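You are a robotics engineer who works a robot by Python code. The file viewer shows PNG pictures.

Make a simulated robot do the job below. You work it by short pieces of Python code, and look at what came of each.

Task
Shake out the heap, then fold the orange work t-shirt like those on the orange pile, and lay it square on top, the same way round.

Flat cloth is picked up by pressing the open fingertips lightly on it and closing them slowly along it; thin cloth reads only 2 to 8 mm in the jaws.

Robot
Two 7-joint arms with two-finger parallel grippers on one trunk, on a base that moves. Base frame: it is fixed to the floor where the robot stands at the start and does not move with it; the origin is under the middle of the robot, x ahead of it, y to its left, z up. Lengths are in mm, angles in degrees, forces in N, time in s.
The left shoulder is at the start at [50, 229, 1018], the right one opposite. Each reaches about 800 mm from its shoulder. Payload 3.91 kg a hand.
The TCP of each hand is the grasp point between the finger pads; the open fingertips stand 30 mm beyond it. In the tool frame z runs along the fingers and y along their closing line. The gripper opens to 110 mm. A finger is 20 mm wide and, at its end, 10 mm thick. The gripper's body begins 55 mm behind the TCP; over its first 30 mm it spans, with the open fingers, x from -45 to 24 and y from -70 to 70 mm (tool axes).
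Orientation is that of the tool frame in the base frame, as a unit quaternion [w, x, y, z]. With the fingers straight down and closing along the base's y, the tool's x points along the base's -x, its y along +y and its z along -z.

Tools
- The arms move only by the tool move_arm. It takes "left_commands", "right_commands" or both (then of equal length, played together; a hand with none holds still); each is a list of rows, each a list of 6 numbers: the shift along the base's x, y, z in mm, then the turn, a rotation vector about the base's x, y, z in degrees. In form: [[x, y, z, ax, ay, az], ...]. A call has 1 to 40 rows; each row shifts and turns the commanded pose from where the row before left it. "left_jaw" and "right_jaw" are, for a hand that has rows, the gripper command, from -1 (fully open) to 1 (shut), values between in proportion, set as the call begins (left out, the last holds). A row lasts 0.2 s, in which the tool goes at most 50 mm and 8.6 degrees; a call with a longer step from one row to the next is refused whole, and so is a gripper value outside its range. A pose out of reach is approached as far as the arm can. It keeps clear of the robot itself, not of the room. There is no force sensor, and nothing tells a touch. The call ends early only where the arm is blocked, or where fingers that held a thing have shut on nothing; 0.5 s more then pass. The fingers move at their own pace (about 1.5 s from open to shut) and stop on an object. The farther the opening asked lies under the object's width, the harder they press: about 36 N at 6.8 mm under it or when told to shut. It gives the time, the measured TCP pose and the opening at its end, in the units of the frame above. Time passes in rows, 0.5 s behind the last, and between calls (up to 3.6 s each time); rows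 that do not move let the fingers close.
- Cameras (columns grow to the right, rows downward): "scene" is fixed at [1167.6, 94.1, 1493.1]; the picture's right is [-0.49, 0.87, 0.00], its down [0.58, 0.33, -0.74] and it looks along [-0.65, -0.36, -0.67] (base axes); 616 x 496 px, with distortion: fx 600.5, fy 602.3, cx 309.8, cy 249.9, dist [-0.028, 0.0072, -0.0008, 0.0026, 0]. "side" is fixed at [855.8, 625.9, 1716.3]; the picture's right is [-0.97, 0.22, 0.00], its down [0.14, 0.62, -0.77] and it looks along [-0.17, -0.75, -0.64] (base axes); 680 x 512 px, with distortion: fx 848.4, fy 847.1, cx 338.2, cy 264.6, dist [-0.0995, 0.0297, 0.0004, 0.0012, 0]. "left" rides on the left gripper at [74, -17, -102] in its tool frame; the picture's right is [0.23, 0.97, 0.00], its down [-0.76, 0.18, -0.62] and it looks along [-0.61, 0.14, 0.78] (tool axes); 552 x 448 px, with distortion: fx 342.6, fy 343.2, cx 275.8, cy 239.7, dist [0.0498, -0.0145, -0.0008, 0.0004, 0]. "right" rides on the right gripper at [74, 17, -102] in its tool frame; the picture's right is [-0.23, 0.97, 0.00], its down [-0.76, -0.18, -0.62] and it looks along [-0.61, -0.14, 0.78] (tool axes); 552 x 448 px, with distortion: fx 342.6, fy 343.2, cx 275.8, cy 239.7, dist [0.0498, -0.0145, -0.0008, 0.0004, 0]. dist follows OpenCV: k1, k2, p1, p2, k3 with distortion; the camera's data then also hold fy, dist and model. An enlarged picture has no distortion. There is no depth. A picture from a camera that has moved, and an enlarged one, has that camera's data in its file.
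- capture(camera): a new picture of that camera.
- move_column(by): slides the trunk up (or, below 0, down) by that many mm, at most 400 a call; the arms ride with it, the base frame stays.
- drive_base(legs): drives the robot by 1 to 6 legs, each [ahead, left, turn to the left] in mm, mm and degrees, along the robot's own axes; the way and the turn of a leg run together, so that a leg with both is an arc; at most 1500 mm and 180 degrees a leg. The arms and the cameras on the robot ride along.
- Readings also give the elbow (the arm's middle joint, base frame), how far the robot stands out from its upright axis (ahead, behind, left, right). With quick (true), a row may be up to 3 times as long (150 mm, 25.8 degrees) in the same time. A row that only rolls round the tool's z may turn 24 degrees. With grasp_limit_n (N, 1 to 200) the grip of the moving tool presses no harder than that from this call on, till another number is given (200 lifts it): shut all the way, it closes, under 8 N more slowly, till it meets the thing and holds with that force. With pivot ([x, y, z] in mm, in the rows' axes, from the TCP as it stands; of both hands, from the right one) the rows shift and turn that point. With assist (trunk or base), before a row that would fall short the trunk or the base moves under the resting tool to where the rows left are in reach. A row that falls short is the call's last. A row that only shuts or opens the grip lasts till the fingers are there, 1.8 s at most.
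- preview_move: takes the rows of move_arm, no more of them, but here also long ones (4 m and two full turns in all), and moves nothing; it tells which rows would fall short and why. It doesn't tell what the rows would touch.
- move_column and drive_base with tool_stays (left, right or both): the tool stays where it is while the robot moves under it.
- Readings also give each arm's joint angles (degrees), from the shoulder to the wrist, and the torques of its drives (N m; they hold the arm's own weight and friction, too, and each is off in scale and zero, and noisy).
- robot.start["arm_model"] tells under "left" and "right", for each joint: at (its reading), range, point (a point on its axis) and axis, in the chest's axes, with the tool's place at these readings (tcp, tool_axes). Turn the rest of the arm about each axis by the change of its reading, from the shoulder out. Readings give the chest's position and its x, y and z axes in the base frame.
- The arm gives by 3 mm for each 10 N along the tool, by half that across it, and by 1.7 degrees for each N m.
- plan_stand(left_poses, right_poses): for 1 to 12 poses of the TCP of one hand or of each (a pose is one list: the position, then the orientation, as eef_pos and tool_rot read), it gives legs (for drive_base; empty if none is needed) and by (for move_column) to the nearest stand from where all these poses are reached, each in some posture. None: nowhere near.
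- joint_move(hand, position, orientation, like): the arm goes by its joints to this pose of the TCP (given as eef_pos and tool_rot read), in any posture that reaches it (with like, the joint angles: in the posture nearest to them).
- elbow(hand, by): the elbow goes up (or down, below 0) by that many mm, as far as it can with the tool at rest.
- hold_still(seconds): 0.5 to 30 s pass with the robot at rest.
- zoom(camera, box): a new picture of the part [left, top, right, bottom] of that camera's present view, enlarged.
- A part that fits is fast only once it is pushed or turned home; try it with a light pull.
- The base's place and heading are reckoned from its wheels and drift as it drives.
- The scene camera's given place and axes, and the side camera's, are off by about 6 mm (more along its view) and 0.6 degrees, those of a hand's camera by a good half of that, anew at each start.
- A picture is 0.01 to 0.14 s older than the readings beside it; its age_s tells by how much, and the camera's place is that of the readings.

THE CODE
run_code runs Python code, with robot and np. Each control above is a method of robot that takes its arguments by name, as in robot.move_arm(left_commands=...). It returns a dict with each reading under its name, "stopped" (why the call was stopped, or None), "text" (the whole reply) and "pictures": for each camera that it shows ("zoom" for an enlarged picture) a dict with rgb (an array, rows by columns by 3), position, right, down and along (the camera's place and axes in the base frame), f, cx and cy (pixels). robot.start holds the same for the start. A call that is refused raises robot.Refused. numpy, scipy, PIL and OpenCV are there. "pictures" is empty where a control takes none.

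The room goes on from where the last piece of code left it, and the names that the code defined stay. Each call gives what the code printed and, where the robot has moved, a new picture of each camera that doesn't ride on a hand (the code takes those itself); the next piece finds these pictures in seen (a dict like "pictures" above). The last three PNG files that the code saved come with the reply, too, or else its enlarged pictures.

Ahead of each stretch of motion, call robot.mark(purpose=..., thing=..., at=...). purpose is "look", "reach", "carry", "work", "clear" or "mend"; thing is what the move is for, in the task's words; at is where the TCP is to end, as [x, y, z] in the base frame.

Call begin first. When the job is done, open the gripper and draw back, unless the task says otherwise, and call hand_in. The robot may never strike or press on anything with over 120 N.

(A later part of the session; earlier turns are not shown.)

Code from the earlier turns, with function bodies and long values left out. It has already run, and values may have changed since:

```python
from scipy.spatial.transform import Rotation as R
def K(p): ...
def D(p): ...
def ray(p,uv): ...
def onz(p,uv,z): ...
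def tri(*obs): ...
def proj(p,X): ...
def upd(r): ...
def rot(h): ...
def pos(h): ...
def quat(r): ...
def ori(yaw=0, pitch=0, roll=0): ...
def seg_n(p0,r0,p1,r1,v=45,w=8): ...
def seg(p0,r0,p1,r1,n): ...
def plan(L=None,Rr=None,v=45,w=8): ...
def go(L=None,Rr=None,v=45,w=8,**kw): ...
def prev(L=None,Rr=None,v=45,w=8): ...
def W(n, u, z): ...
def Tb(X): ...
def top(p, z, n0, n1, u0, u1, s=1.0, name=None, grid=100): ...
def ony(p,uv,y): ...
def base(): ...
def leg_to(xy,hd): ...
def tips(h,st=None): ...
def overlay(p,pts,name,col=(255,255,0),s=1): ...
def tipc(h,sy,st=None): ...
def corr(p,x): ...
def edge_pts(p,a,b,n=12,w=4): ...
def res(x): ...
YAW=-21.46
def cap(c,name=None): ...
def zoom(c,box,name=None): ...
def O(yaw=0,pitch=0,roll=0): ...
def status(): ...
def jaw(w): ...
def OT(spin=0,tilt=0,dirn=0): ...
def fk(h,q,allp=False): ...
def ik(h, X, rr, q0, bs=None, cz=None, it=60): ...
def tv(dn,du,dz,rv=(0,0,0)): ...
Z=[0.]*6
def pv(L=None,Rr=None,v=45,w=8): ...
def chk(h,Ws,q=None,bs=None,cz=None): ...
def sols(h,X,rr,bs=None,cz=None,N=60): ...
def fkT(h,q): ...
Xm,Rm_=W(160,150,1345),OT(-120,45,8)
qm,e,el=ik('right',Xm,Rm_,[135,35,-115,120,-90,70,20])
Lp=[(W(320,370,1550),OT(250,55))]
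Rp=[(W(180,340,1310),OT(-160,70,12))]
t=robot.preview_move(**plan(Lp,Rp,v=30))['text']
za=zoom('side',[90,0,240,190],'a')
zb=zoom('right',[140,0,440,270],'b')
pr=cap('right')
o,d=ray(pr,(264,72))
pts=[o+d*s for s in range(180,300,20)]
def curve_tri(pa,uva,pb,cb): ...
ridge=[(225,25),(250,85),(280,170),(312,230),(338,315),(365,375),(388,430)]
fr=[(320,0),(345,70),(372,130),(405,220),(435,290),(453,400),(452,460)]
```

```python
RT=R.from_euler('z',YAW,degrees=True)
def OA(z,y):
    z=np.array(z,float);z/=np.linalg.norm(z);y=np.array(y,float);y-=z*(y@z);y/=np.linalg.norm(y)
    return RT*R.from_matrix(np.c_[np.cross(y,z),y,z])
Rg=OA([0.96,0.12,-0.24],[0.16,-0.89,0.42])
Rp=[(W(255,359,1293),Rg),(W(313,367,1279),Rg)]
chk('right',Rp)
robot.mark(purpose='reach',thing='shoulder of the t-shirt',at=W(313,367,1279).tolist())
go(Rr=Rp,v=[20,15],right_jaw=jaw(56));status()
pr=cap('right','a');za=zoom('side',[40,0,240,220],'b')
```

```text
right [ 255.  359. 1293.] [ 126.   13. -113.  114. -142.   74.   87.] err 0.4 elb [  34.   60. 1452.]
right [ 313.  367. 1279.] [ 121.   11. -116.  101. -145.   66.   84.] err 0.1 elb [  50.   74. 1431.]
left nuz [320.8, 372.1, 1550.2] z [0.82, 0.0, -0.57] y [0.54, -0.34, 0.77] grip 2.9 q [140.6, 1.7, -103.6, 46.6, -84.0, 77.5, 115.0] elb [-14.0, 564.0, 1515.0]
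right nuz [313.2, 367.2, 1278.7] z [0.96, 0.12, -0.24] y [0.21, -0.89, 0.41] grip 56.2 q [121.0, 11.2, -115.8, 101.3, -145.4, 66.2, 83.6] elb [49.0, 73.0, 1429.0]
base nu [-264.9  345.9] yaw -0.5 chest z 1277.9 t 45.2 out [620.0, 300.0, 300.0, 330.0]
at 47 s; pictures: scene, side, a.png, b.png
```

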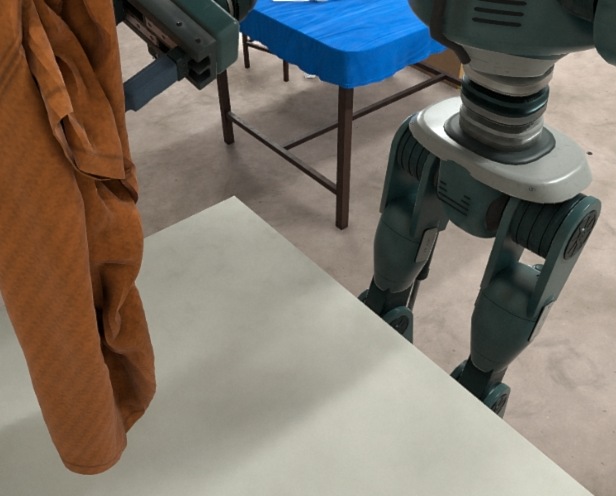

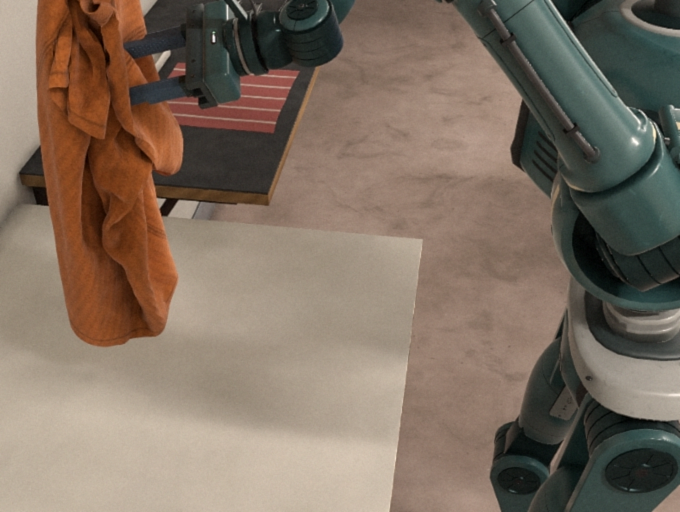

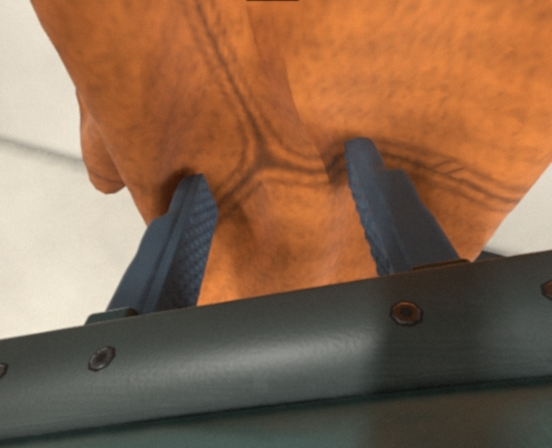

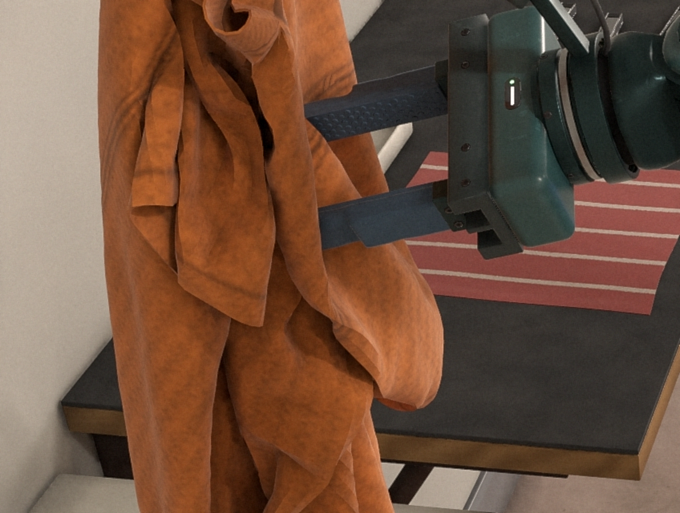

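```python
upd(robot.move_arm(right_commands=[tv(3,0,0)]*3+[Z]*2,right_jaw=1.0));status()
pr=cap('right','a');za=zoom('side',[40,0,240,220],'b')
```

```text
left nuz [320.8, 372.1, 1550.1] z [0.82, 0.0, -0.57] y [0.54, -0.34, 0.77] grip 2.9 q [140.6, 1.7, -103.6, 46.6, -84.0, 77.5, 115.0] elb [-14.0, 564.0, 1515.0]
right nuz [321.6, 366.9, 1280.1] z [0.96, 0.12, -0.24] y [0.21, -0.89, 0.41] grip 4.6 q [120.5, 11.0, -115.8, 99.4, -145.5, 65.0, 82.7] elb [50.0, 75.0, 1427.0]
base nu [-264.9  345.9] yaw -0.5 chest z 1277.9 t 48.4 out [620.0, 300.0, 300.0, 330.0]
at 50 s; pictures: scene, side, a.png, b.png
```

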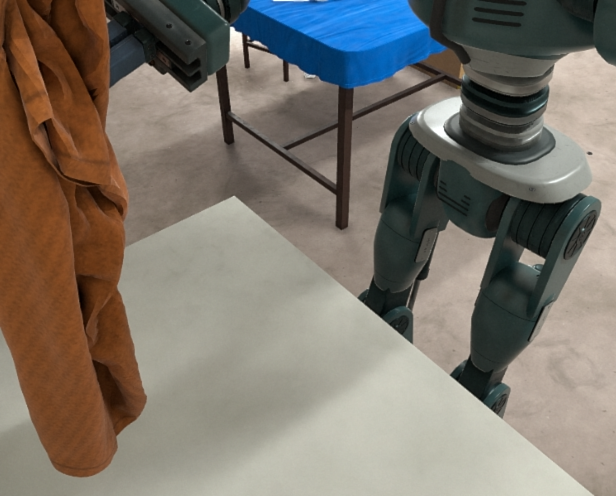

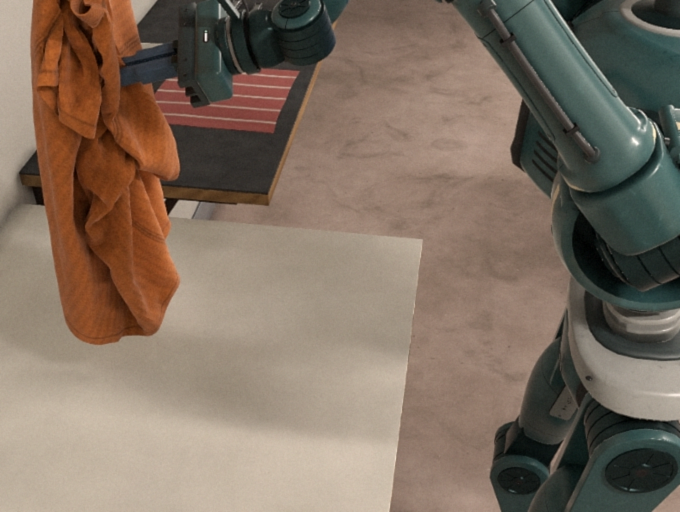

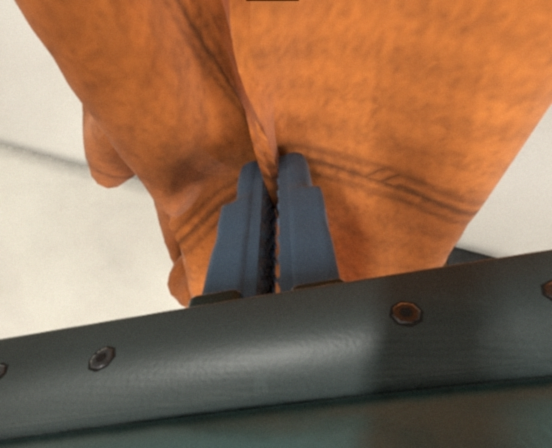

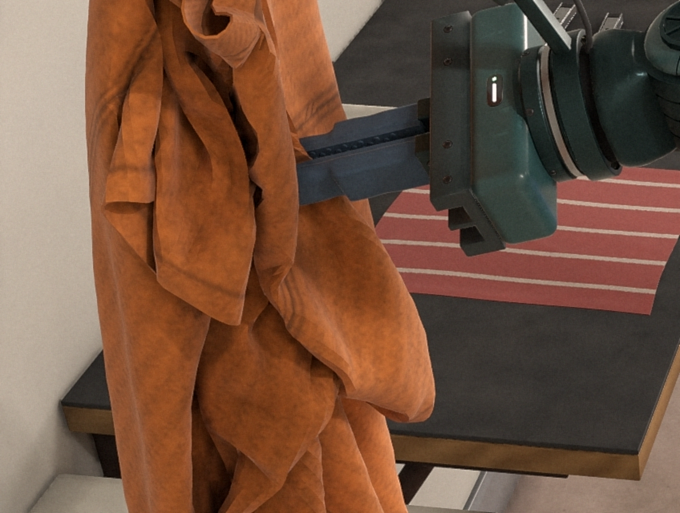

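```python
L1=[(W(330,465,1490),OT(225,55,-10))];R1=[(W(315,270,1490),OT(-215,62,12))]
L2=[(W(290,560,1420),OT(190,55,-25)),(W(230,600,1130),OT(120,60,-60))];R2=[(W(310,275,1540),OT(-240,60,12)),(W(300,280,1600),OT(-270,62,12))]
chk('left',L1+L2);chk('right',R1+R2)
pv(L1+L2,R1+R2)
```

```text
left [ 330.  465. 1490.] [ 138.   27. -104.   74.  -86.   66.   96.] err 0.1 elb [ -15.  694. 1486.]
left [ 290.  560. 1420.] [ 133.   53. -101.   95.  -81.   59.   57.] err 0.0 elb [ -60.  809. 1413.]
left [ 230.  600. 1130.] [  91.   77. -101.  105.  -42.   35.  -61.] err 0.0 elb [-119.  871. 1276.]
right [ 315.  270. 1490.] [ 129.   25.  -89.   81. -103.   69.   97.] err 0.0 elb [   7.    0. 1458.]
right [ 310.  275. 1540.] [131.  20. -85.  69. -98.  75. 114.] err 0.0 elb [   5.   29. 1477.]
right [ 300.  280. 1600.] [136.  14. -82.  56. -97.  78. 137.] err 0.3 elb [  -5.   60. 1498.]
every row is in reach
at 50 s; pictures: scene, side
```

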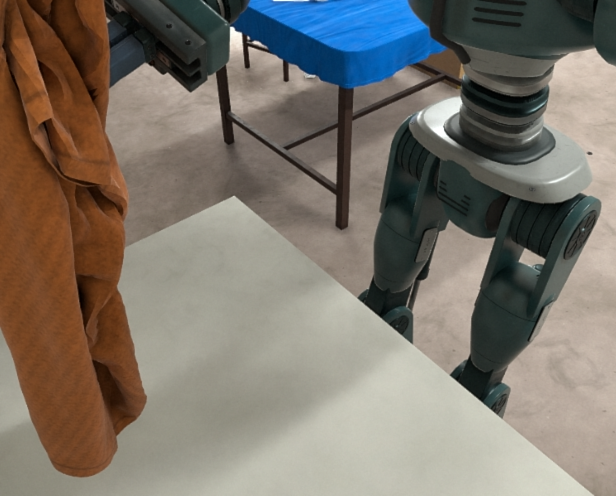

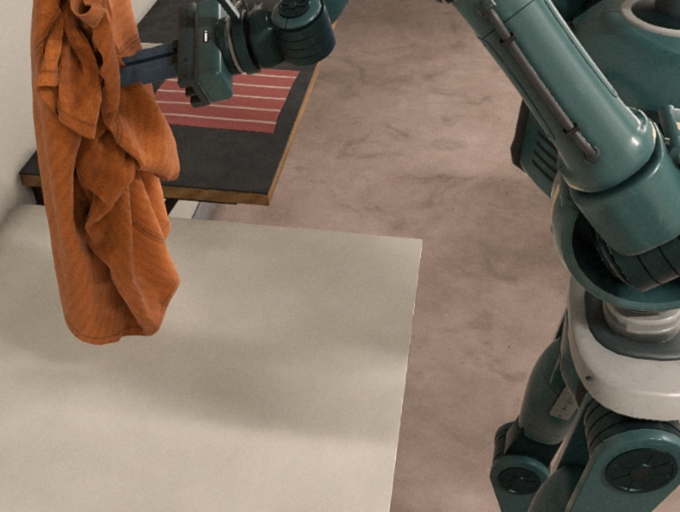

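```python
robot.mark(purpose='work',thing='shake out the t-shirt: take its weight by the shoulder',at=W(315,270,1490).tolist())
go(L1,R1,v=35);status()
pr=cap('right','a');pl=cap('left','b')
```

```text
left nuz [328.3, 464.2, 1490.0] z [0.8, -0.15, -0.57] y [0.36, -0.64, 0.68] grip 2.9 q [137.9, 26.2, -104.3, 73.7, -84.9, 65.6, 95.7] elb [-18.0, 695.0, 1487.0]
right nuz [314.6, 270.7, 1488.5] z [0.86, 0.19, -0.47] y [-0.19, -0.74, -0.64] grip 4.2 q [127.9, 25.6, -88.0, 81.0, -103.4, 69.4, 95.9] elb [7.0, 1.0, 1455.0]
base nu [-264.9  345.9] yaw -0.5 chest z 1277.5 t 52.3 out [630.0, 300.0, 420.0, 410.0]
at 54 s; pictures: scene, side, a.png, b.png
```

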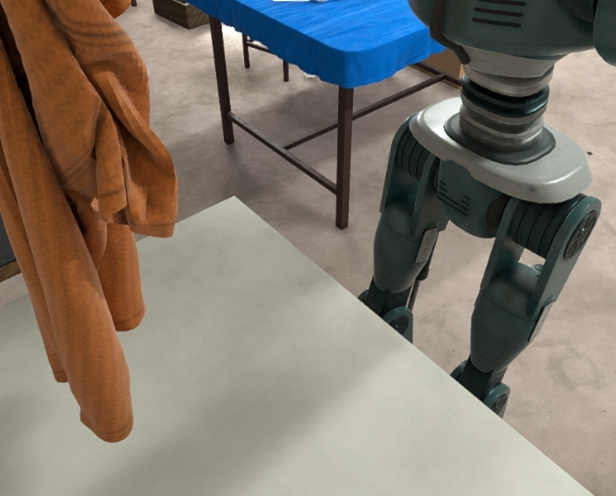

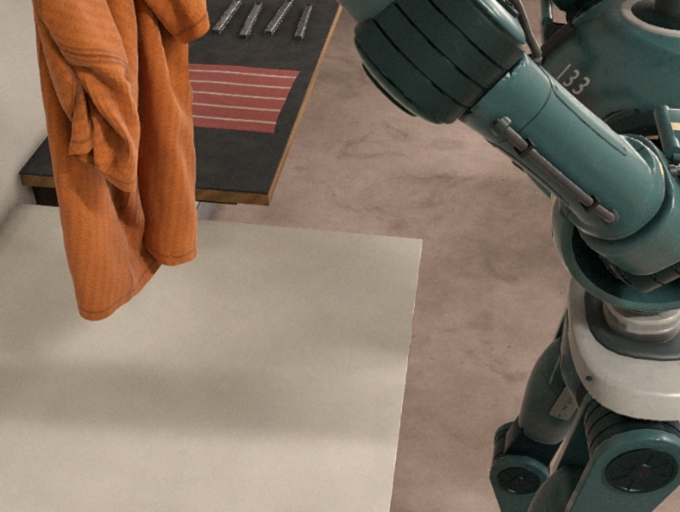

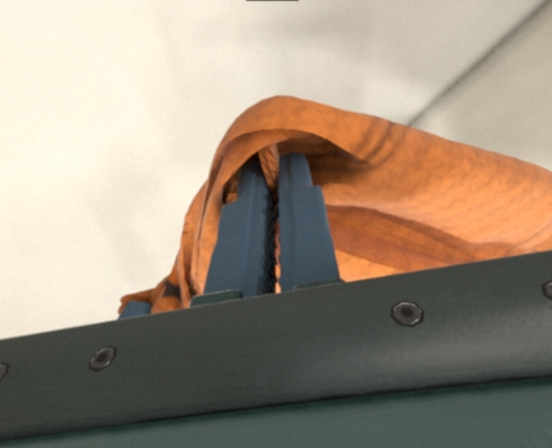

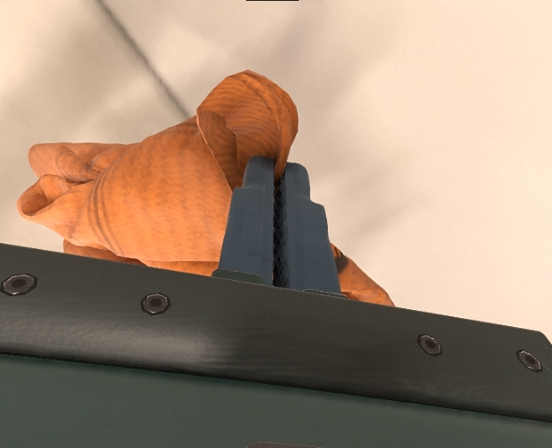

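```python
robot.mark(purpose='reach',thing='hem corner of the t-shirt',at=W(230,600,1130).tolist())
c=plan(L2,R2,v=40)
c['left_commands']=[Z]*2+c['left_commands'];c['right_commands']=[Z]*2+c['right_commands']
upd(robot.move_arm(**c,left_jaw=jaw(90)));status()
pr=cap('right','a');pl=cap('left','b')
```

```text
left nuz [230.0, 599.3, 1130.2] z [0.44, -0.75, -0.49] y [-0.87, -0.5, -0.0] grip 89.9 q [89.9, 76.3, -99.9, 105.4, -42.3, 34.4, -60.9] elb [-120.0, 872.0, 1274.0]
right nuz [300.8, 279.4, 1600.7] z [0.86, 0.18, -0.47] y [-0.5, 0.11, -0.86] grip 4.2 q [135.6, 13.4, -81.9, 55.1, -96.8, 77.9, 136.3] elb [-7.0, 65.0, 1499.0]
base nu [-264.9  345.9] yaw -0.5 chest z 1277.8 t 59.8 out [600.0, 300.0, 590.0, 350.0]
at 62 s; pictures: scene, side, a.png, b.png
```

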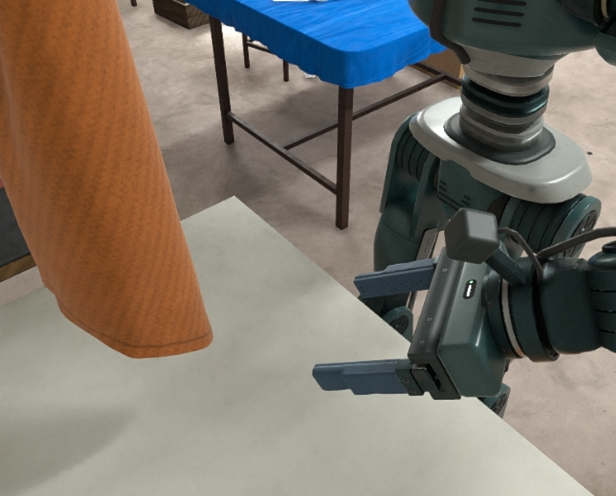

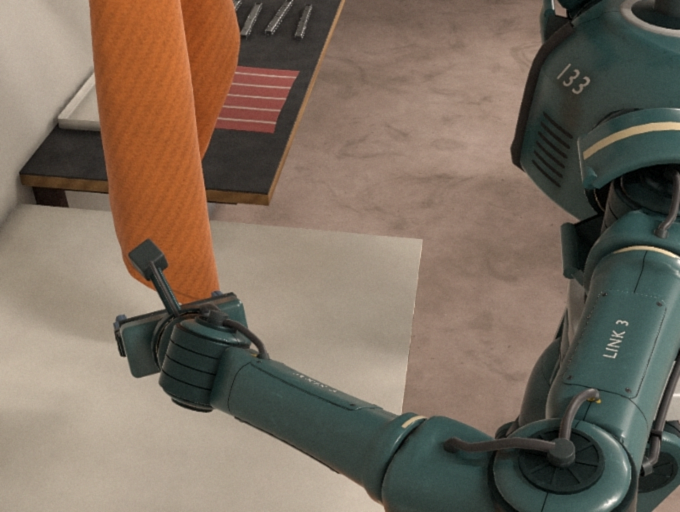

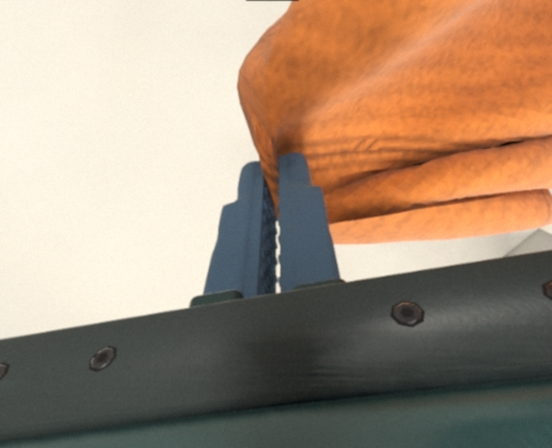

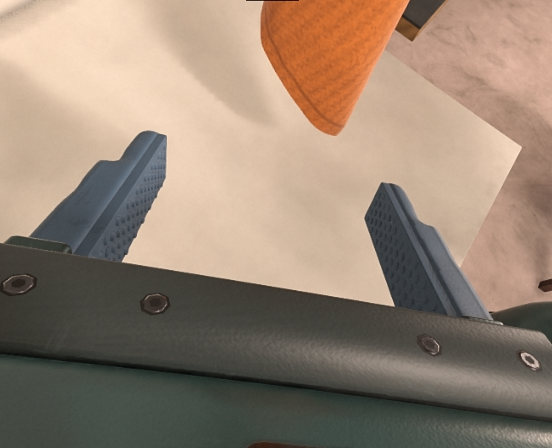

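```python
za=zoom('scene',[0,150,260,380],'a');zb=zoom('side',[70,0,290,300],'b');zc=zoom('left',[230,0,430,160],'c')
sc=cap('scene');sd=cap('side');pl=cap('left')
for ua,ub in [((212,345),(337,135)),((135,358),(262,40)),((170,355),(290,100))]:
    x,e=tri((sc,ua),(pl,ub));print(Tb(x).round(),e)
```

```text
[268. 372. 930.] [9.7, 9.7]
[ 366.  403. 1010.] [4.5, 4.5]
[325. 387. 959.] [0.5, 0.5]
at 63 s; pictures: a.png, b.png, c.png
```

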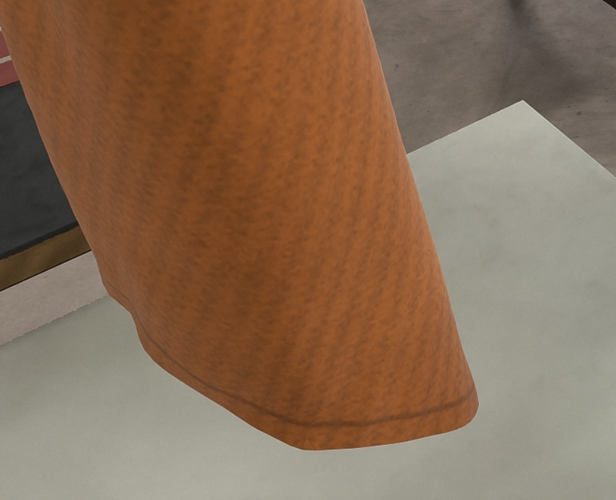

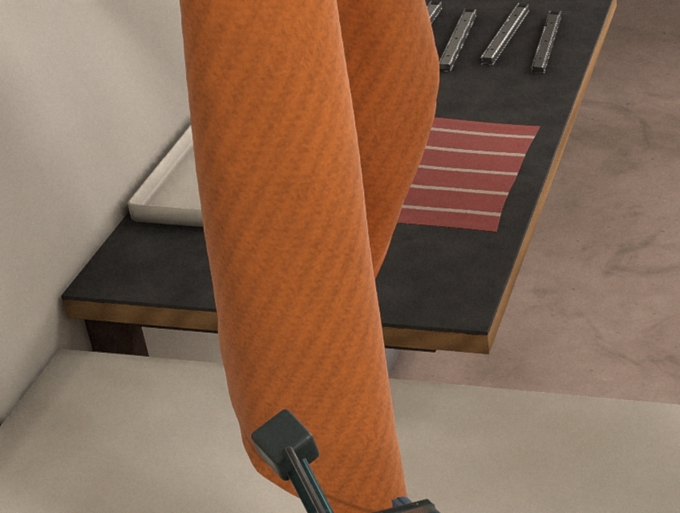

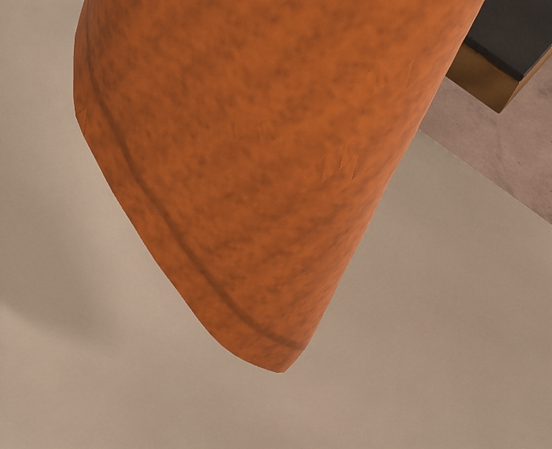

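```python
hem_s=[(103,270),(130,295),(142,325),(160,345),(200,375),(250,405),(300,423),(350,425),(400,420),(450,408),(472,395)]
G=Tb(pos('right')+rot('right').apply([0,0,25]));print(G, Tb(zc['position']))
for uv in [(86,40),(92,80),(115,135),(150,200),(200,268),(250,322),(285,343),(305,347)]:
    x,e=curve_tri(zc,uv,za,hem_s);print(uv,x,e,round(np.linalg.norm(x-G)))
zd=zoom('right',[200,0,552,280],'a');ze=zoom('scene',[0,0,230,200],'b')
```

```text
[ 322.37879544  283.90236472 1588.84878772] [ 218.53708501  652.48696728 1244.5       ]
(86, 40) [ 373.  395. 1029.] 0.0 573
(92, 80) [ 366.  399. 1021.] 0.1 581
(115, 135) [ 354.  398. 1008.] 0.1 593
(150, 200) [335. 397. 992.] 0.0 608
(200, 268) [316. 375. 958.] 0.1 637
(250, 322) [301. 324. 896.] 0.0 694
(285, 343) [298. 235. 805.] 0.1 786
(305, 347) [300. 154. 728.] 0.2 871
at 63 s; pictures: a.png, b.png
```

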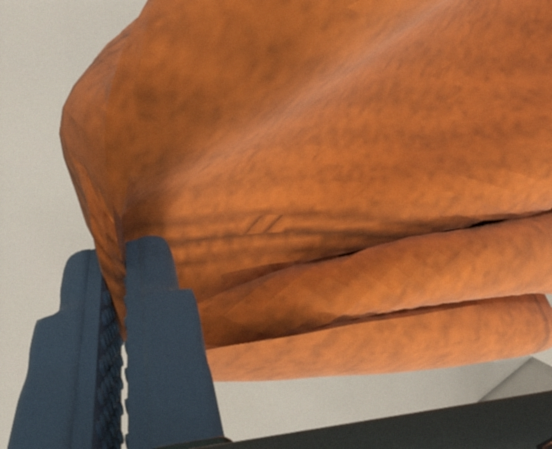

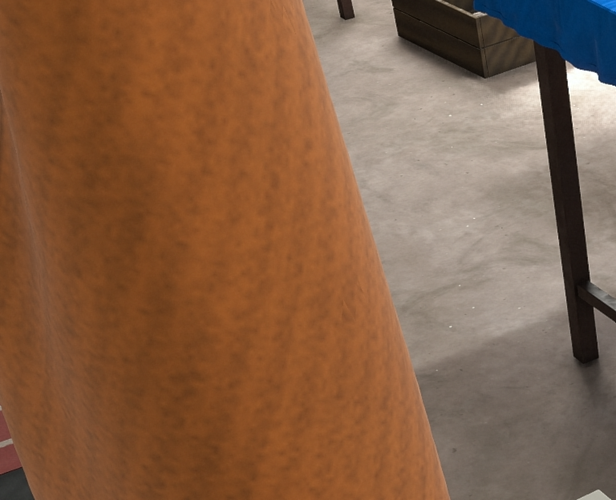

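```python
R1=[(W(305,280,1605),OT(-168,58,45))]
chk('right',R1)
t=robot.preview_move(**plan(Rr=R1,w=6.5))['text'];print(t)
if t.startswith('every'):
    robot.mark(purpose='work',thing='turn the t-shirt so its side seam faces the free hand',at=R1[0][0].tolist())
    go(Rr=R1,w=6.5);status()
    pl=cap('left','a');za=zoom('scene',[0,100,300,450],'b')
```

```text
right [ 305.  280. 1605.] [130.  11. -68.  35. -77.  81.  25.] err 0.1 elb [  14.   73. 1481.]
every row is in reach
left nuz [230.0, 599.7, 1130.2] z [0.44, -0.75, -0.49] y [-0.86, -0.5, -0.0] grip 89.9 q [90.0, 76.3, -99.9, 105.4, -42.3, 34.4, -60.9] elb [-120.0, 872.0, 1274.0]
right nuz [305.6, 279.3, 1604.5] z [0.6, 0.6, -0.53] y [0.39, -0.8, -0.46] grip 4.0 q [129.6, 10.7, -66.8, 34.1, -77.7, 81.6, 24.1] elb [13.0, 77.0, 1480.0]
base nu [-264.9  345.9] yaw -0.5 chest z 1277.8 t 66.6 out [600.0, 300.0, 590.0, 340.0]
at 68 s; pictures: scene, side, a.png, b.png
```

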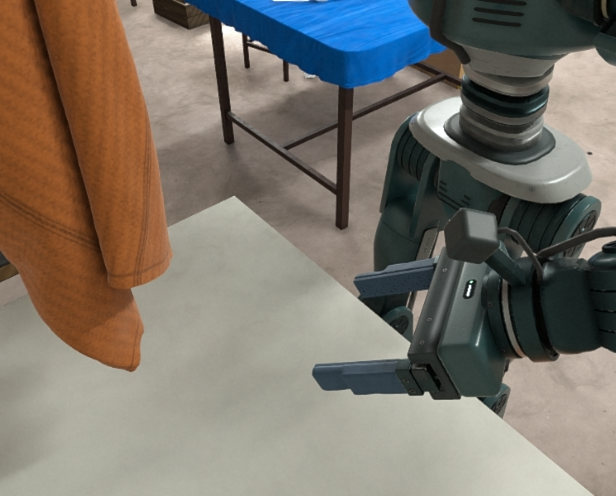

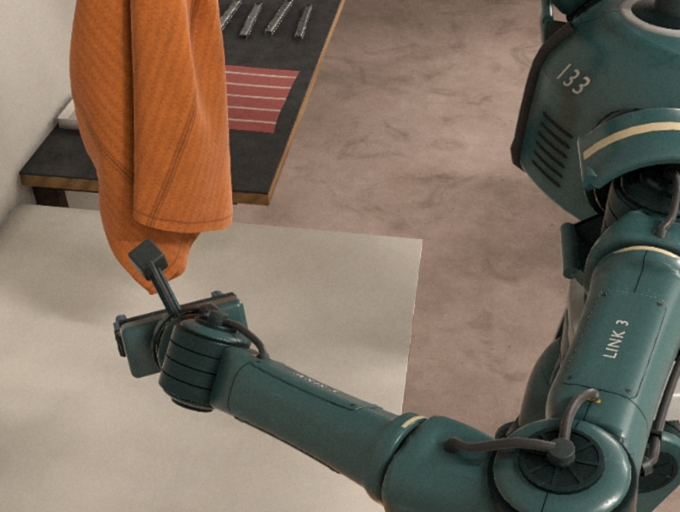

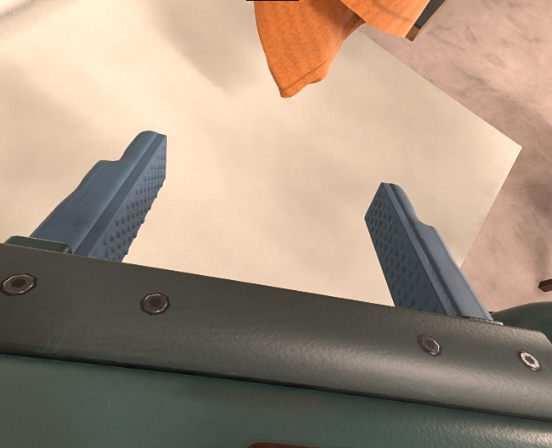

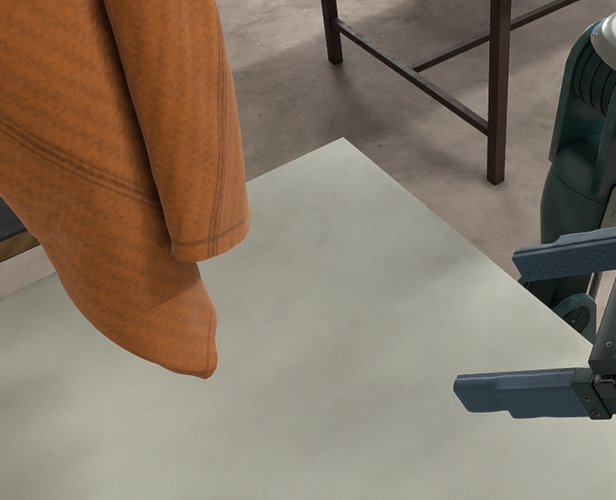

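```python
za=zoom('scene',[80,200,200,310],'a');zb=zoom('side',[120,140,250,250],'b');zc=zoom('left',[310,0,450,80],'c')
sc=cap('scene');sd=cap('side')
for nm,ua,ub in [('seam hem',(138,277),(163,220)),('far ridge',(110,287),(135,224)),('near',(170,262),(228,224)),('seam up',(146,180),(192,100))]:
    x,e=tri((sc,ua),(sd,ub));print(nm,Tb(x).round(),e)
```

```text
seam hem [ 326.  357. 1060.] [2.1, 2.1]
far ridge [ 359.  367. 1066.] [4.6, 4.6]
near [ 264.  289. 1002.] [8.6, 8.6]
seam up [ 287.  336. 1190.] [34.6, 34.6]
at 71 s; pictures: a.png, b.png, c.png
```

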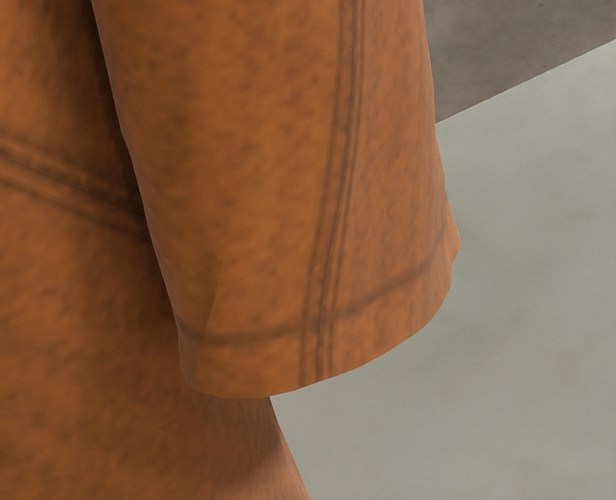

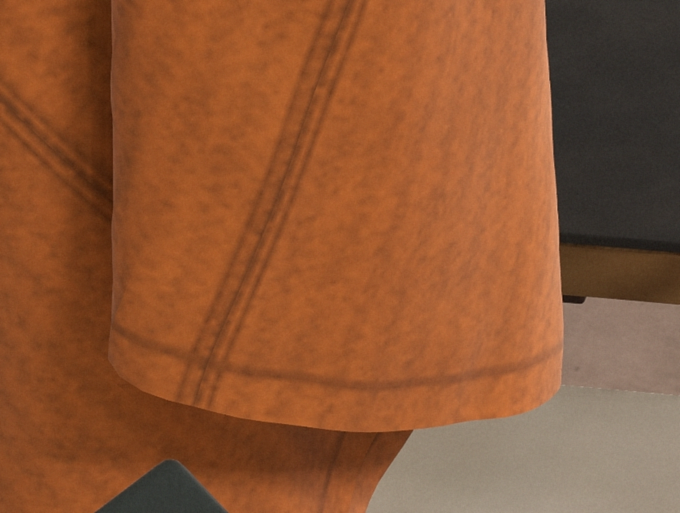

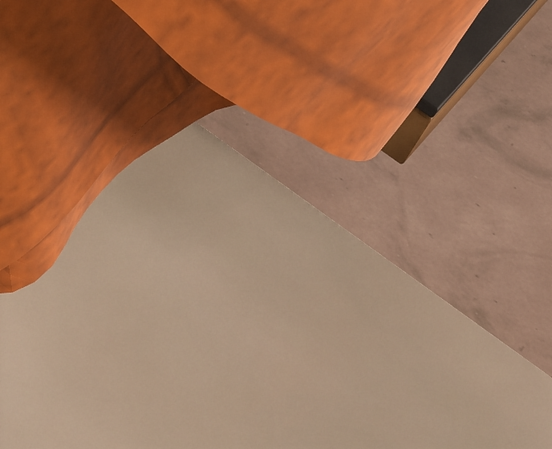

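```python
for nm,ua,ub in [('stitch',(318,318),(203,362)),('edge',(316,381),(191,405))]:
    x,e=tri((za,ua),(zb,ub));print(nm,Tb(x).round(),e)
hem_b=[(113,325),(150,345),(203,362),(260,377),(340,385),(420,382),(500,368),(562,348)]
for uv in [(185,335),(230,343),(280,332),(360,300),(400,280),(425,262),(440,235)]: print(uv,curve_tri(za,uv,zb,hem_b))
Lg=OT(112,75,-68)
L1=[(W(285,455,1112),Lg)]
chk('left',L1+[(W(330,340,1080),Lg)])
robot.mark(purpose='reach',thing='hem corner of the t-shirt',at=W(330,340,1080).tolist())
go(L=L1,v=35,left_jaw=jaw(48));status()
pl=cap('left','a');zb=zoom('side',[100,120,270,290],'b');za=zoom('scene',[60,170,260,340],'c')
```

```text
stitch [ 327.  377. 1082.] [0.5, 0.5]
edge [ 331.  379. 1068.] [0.1, 0.1]
(185, 335) (array([326., 259., 987.]), 0.0)
(230, 343) (array([ 345.,  374., 1085.]), 0.0)
(280, 332) (array([ 336.,  381., 1088.]), 0.0)
(360, 300) (array([ 329.,  414., 1117.]), 0.0)
(400, 280) (array([ 298.,  352., 1059.]), 0.0)
(425, 262) (array([ 291.,  350., 1058.]), 0.0)
(440, 235) (array([ 280.,  333., 1048.]), 0.1)
left [ 285.  455. 1112.] [ 73.  53. -88.  93. -24.  26. -83.] err 0.0 elb [ -16.  807. 1219.]
left [ 330.  340. 1080.] [ 72.  31. -89.  78. -25.  20. -82.] err 0.2 elb [  51.  715. 1194.]
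left nuz [284.8, 454.6, 1112.3] z [0.36, -0.9, -0.26] y [-0.93, -0.37, 0.0] grip 48.1 q [72.2, 52.0, -86.4, 92.8, -25.5, 26.1, -81.8] elb [-16.0, 807.0, 1217.0]
right nuz [305.1, 279.8, 1605.0] z [0.6, 0.6, -0.53] y [0.39, -0.8, -0.46] grip 4.0 q [129.5, 10.9, -66.9, 34.8, -77.7, 81.4, 24.5] elb [13.0, 76.0, 1481.0]
base nu [-264.9  345.9] yaw -0.5 chest z 1279.1 t 72.2 out [600.0, 300.0, 520.0, 340.0]
at 73 s; pictures: scene, side, a.png, b.png, c.png
```

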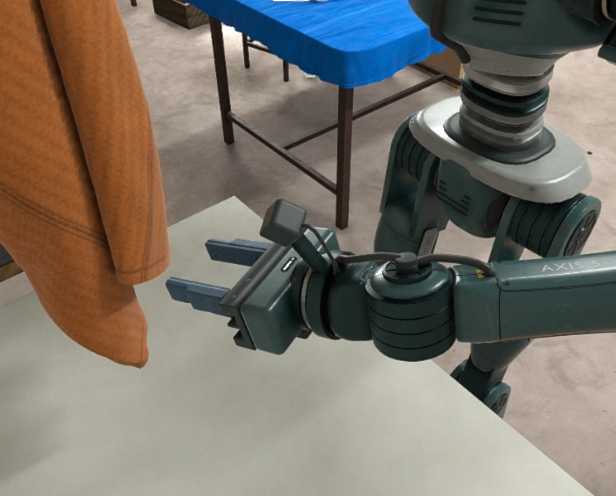

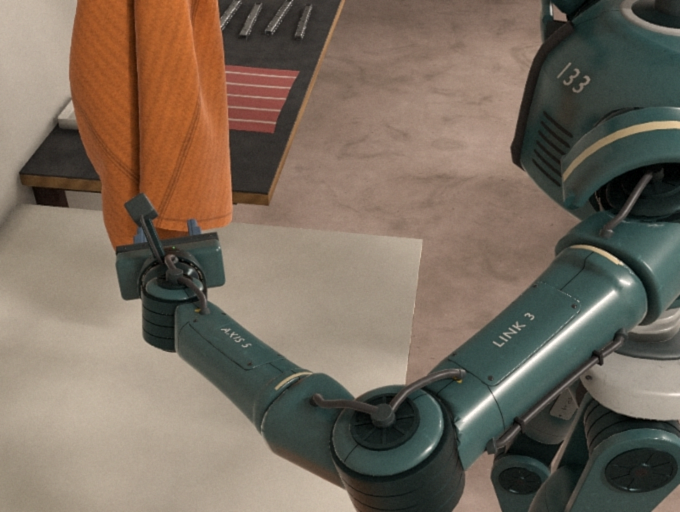

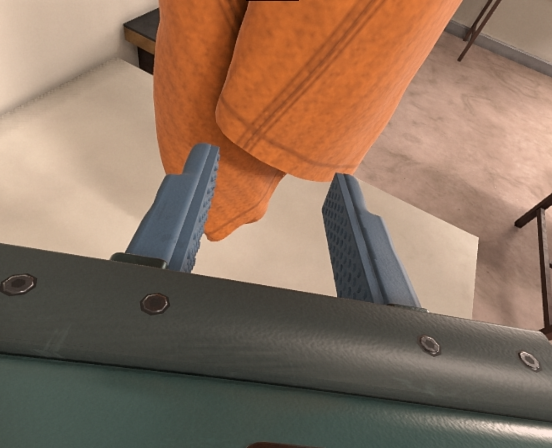

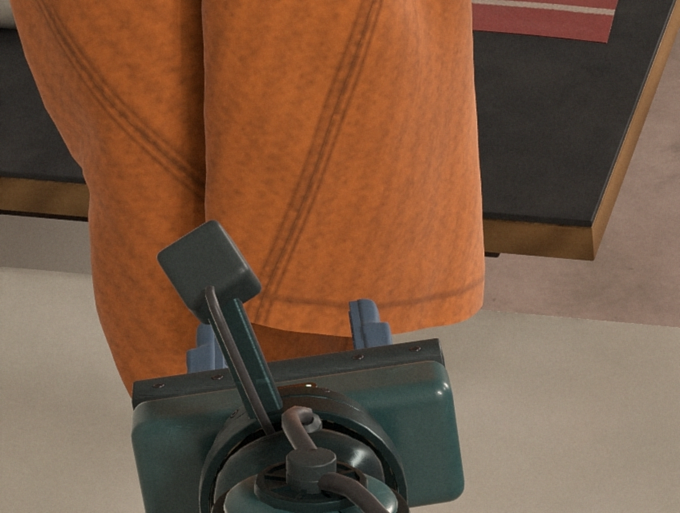

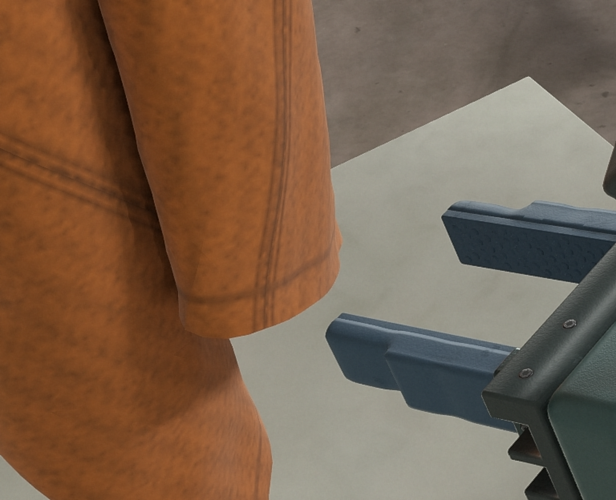

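```python
zl=zoom('left',[200,60,400,220],'a');za=zoom('scene',[90,220,190,300],'b')
x,e=tri((pl,(251,133)),(cap('scene'),(144,265)));print(Tb(x).round(),e)
```

```text
[ 326.  387. 1094.] [1.4, 1.4]
at 73 s; pictures: a.png, b.png
```

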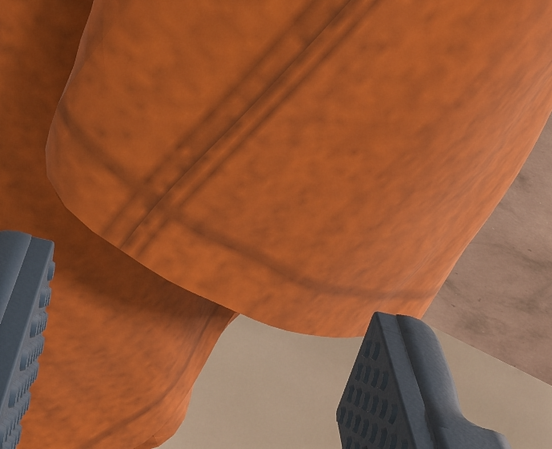

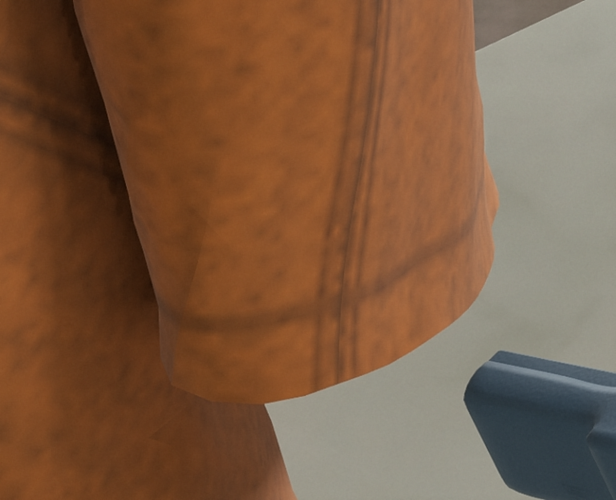

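```python
x,e=tri((zl,(158,205)),(za,(343,298)));print(Tb(x).round(),e)
Lg=OT(108,78,-72)
go(L=[(W(311,420,1108),Lg),(W(326,372,1098),Lg)],v=[20,17]);status()
pl=cap('left','a')
upd(robot.move_arm(left_commands=[tv(1,-3,0)]*3+[Z],left_jaw=1.0));status()
pl=cap('left','b');za=zoom('scene',[20,150,260,350],'c')
```

```text
[ 325.  384. 1091.] [1.0, 1.0]
left nuz [326.5, 371.7, 1098.1] z [0.31, -0.93, -0.21] y [-0.95, -0.31, 0.0] grip 48.1 q [69.5, 34.6, -82.9, 76.5, -25.5, 29.1, -85.2] elb [37.0, 734.0, 1188.0]
right nuz [305.4, 279.4, 1604.9] z [0.6, 0.6, -0.53] y [0.39, -0.8, -0.46] grip 4.0 q [129.5, 10.9, -66.9, 34.8, -77.7, 81.4, 24.5] elb [13.0, 76.0, 1481.0]
base nu [-264.9  345.9] yaw -0.5 chest z 1279.1 t 75.1 out [630.0, 300.0, 450.0, 340.0]
left nuz [329.5, 363.0, 1098.0] z [0.3, -0.93, -0.21] y [-0.95, -0.31, 0.0] grip 2.7 q [69.7, 33.0, -83.0, 75.2, -25.8, 28.9, -84.9] elb [41.0, 727.0, 1187.0]
right nuz [305.2, 279.5, 1604.9] z [0.6, 0.6, -0.53] y [0.39, -0.8, -0.46] grip 4.0 q [129.5, 10.9, -66.9, 34.8, -77.7, 81.4, 24.5] elb [13.0, 76.0, 1481.0]
base nu [-264.9  345.9] yaw -0.5 chest z 1279.1 t 77.9 out [630.0, 300.0, 450.0, 340.0]
at 79 s; pictures: scene, side, a.png, b.png, c.png
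```

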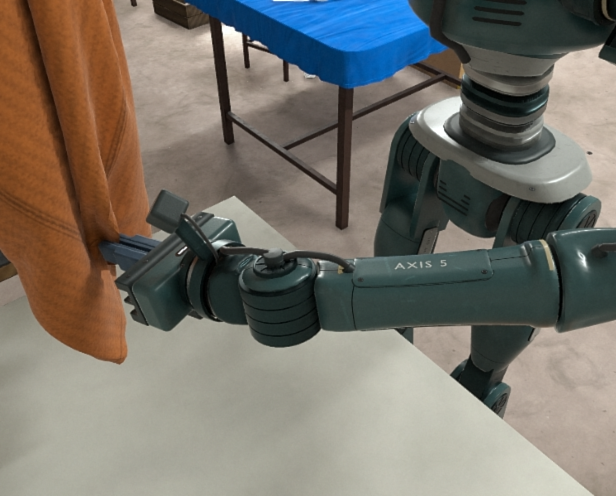

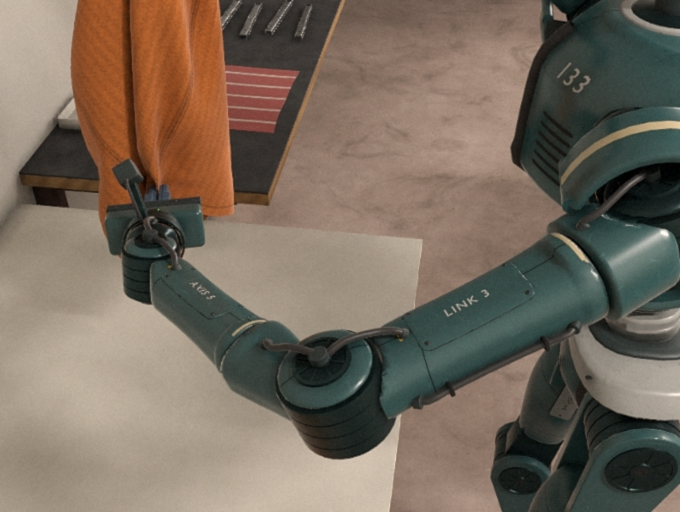

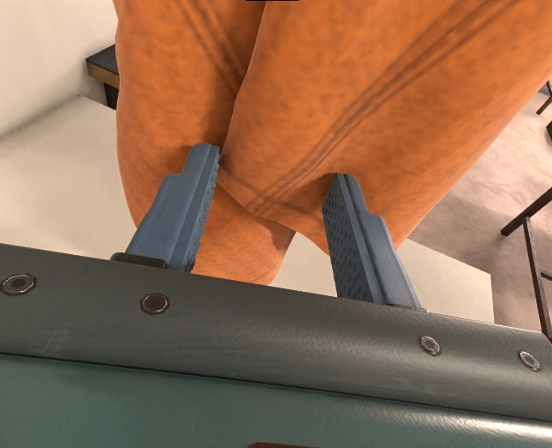

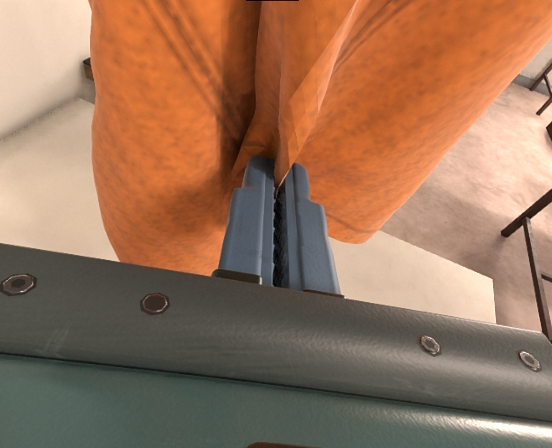

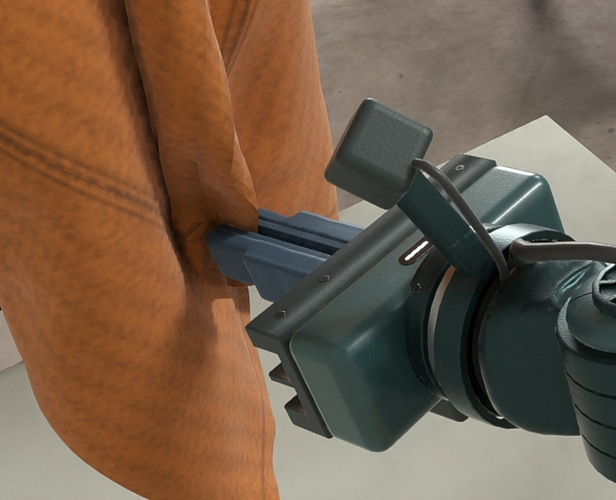

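```python
def tip(h,d=22): return Tb(pos(h)+rot(h).apply([0,0,d]))
print(tip('left'),tip('right'),np.linalg.norm(tip('left')-tip('right')))
L1=[(W(320,500,1190),OT(102,65,-55)),(W(305,585,1320),OT(96,52,-35)),(W(290,605,1440),OT(90,48,-15))]
R1=[(W(300,220,1590),OT(-200,55,38)),(W(295,145,1540),OT(-235,50,28)),(W(290,100,1440),OT(-270,48,15))]
chk('left',L1);chk('right',R1)
for (a_,ra),(b_,rb) in zip(L1,R1): print(np.linalg.norm(a_+ra.apply([0,0,22])-b_-rb.apply([0,0,22])).round())
t=robot.preview_move(**plan(L1,R1,v=40))['text'];print(t)
```

```text
[ 336.2110237   342.59492429 1093.31924065] [ 318.3314355   292.75299338 1593.2145966 ] 502.69201769572294
left [ 320.  500. 1190.] [ 101.   55. -107.   96.  -45.   22.  -67.] err 0.0 elb [ -20.  816. 1311.]
left [ 305.  585. 1320.] [ 136.   57. -123.   96.  -65.   43.  -50.] err 0.0 elb [ -75.  823. 1403.]
left [ 290.  605. 1440.] [ 149.   47. -122.   87.  -70.   62.  -54.] err 0.1 elb [ -88.  789. 1465.]
right [ 300.  220. 1590.] [129.  21. -70.  47. -79.  83.  57.] err 0.0 elb [   8.   23. 1472.]
right [ 295.  145. 1540.] [127.  33. -75.  62. -82.  85.  91.] err 0.1 elb [  -8.  -40. 1447.]
right [ 290.  100. 1440.] [122.  48. -81.  86. -91.  80. 131.] err 0.0 elb [ -32. -103. 1399.]
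471.0
476.0
497.0
every row is in reach
at 79 s; pictures: scene, side
```

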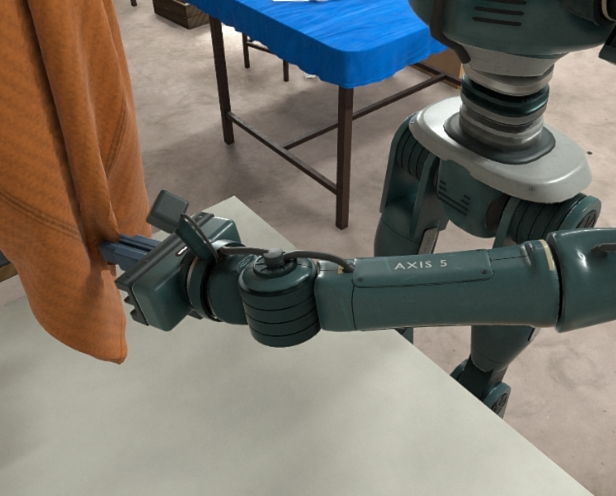

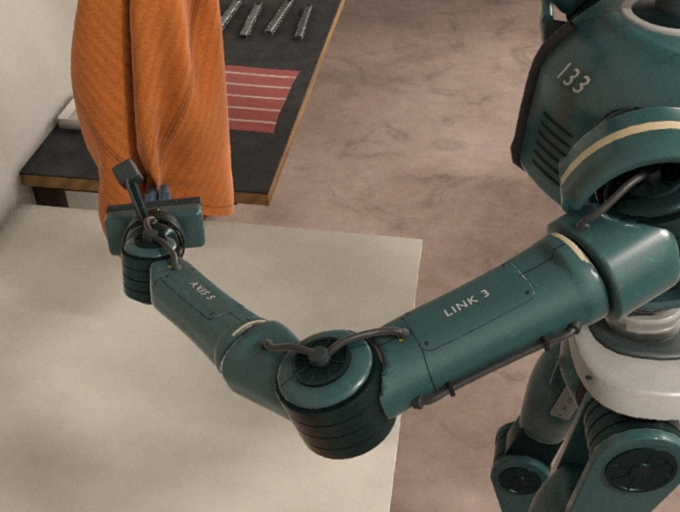

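```python
robot.mark(purpose='work',thing='shake out the t-shirt: spread it between the hands',at=L1[-1][0].tolist())
go(L1,R1,v=40);status();print(tip('left'),tip('right'),np.linalg.norm(tip('left')-tip('right')))
pl=cap('left','a');pr=cap('right','b')
```

```text
left nuz [290.1, 604.7, 1439.9] z [0.72, -0.19, -0.67] y [-0.69, -0.08, -0.72] grip 2.7 q [147.6, 47.2, -119.2, 86.2, -71.2, 63.3, -53.5] elb [-85.0, 791.0, 1461.0]
right nuz [290.2, 100.2, 1439.6] z [0.72, 0.19, -0.67] y [-0.69, 0.08, -0.72] grip 4.0 q [122.6, 48.1, -82.2, 85.7, -90.0, 79.4, 130.6] elb [-36.0, -101.0, 1399.0]
base nu [-264.9  345.9] yaw -0.5 chest z 1277.7 t 82.8 out [590.0, 300.0, 520.0, 510.0]
[ 305.86055881  600.50849449 1425.18715116] [ 305.95320553  104.46027181 1424.89159629] 496.04831937978383
at 85 s; pictures: scene, side, a.png, b.png
```

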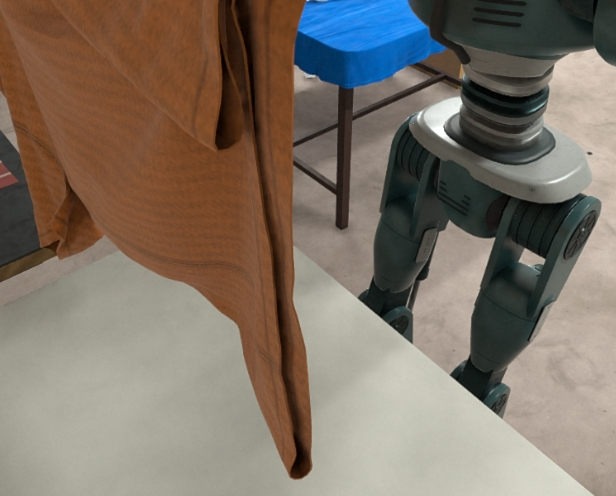

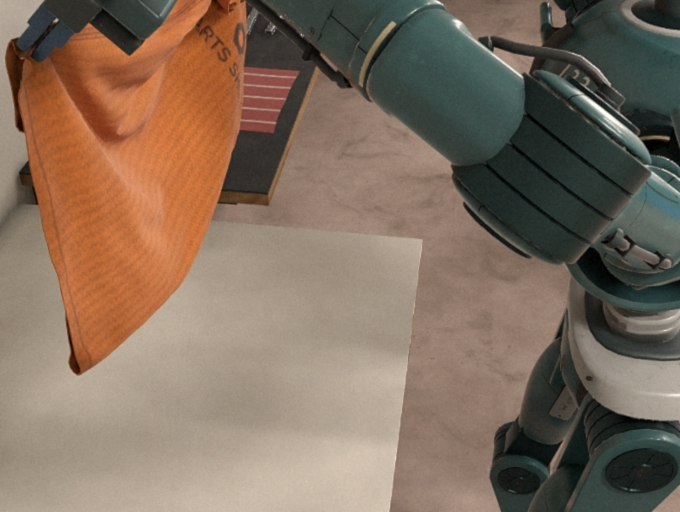

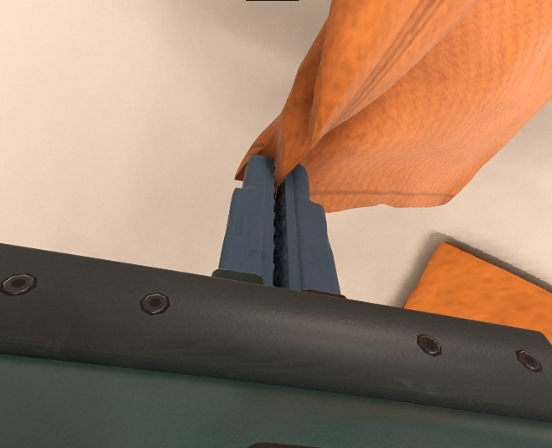

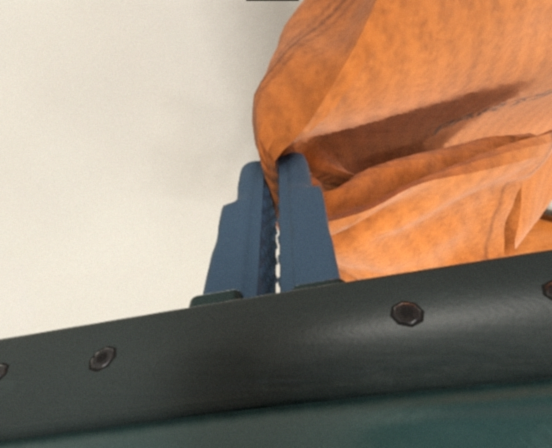

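```python
za=zoom('left',[200,60,380,220],'a');zb=zoom('side',[0,0,140,150],'b');zc=zoom('scene',[130,0,330,200],'c')
sc=cap('scene');sd=cap('side')
for nm,ua,ub in [('bottom',(297,477),(77,373)),('pleat',(220,148),(21,131))]:
    x,e=tri((sc,ua),(sd,ub));print(nm,Tb(x).round(),e)
```

```text
bottom [ 334.  630. 1062.] [0.3, 0.3]
pleat [ 344.  596. 1336.] [0.5, 0.5]
at 85 s; pictures: a.png, b.png, c.png
```

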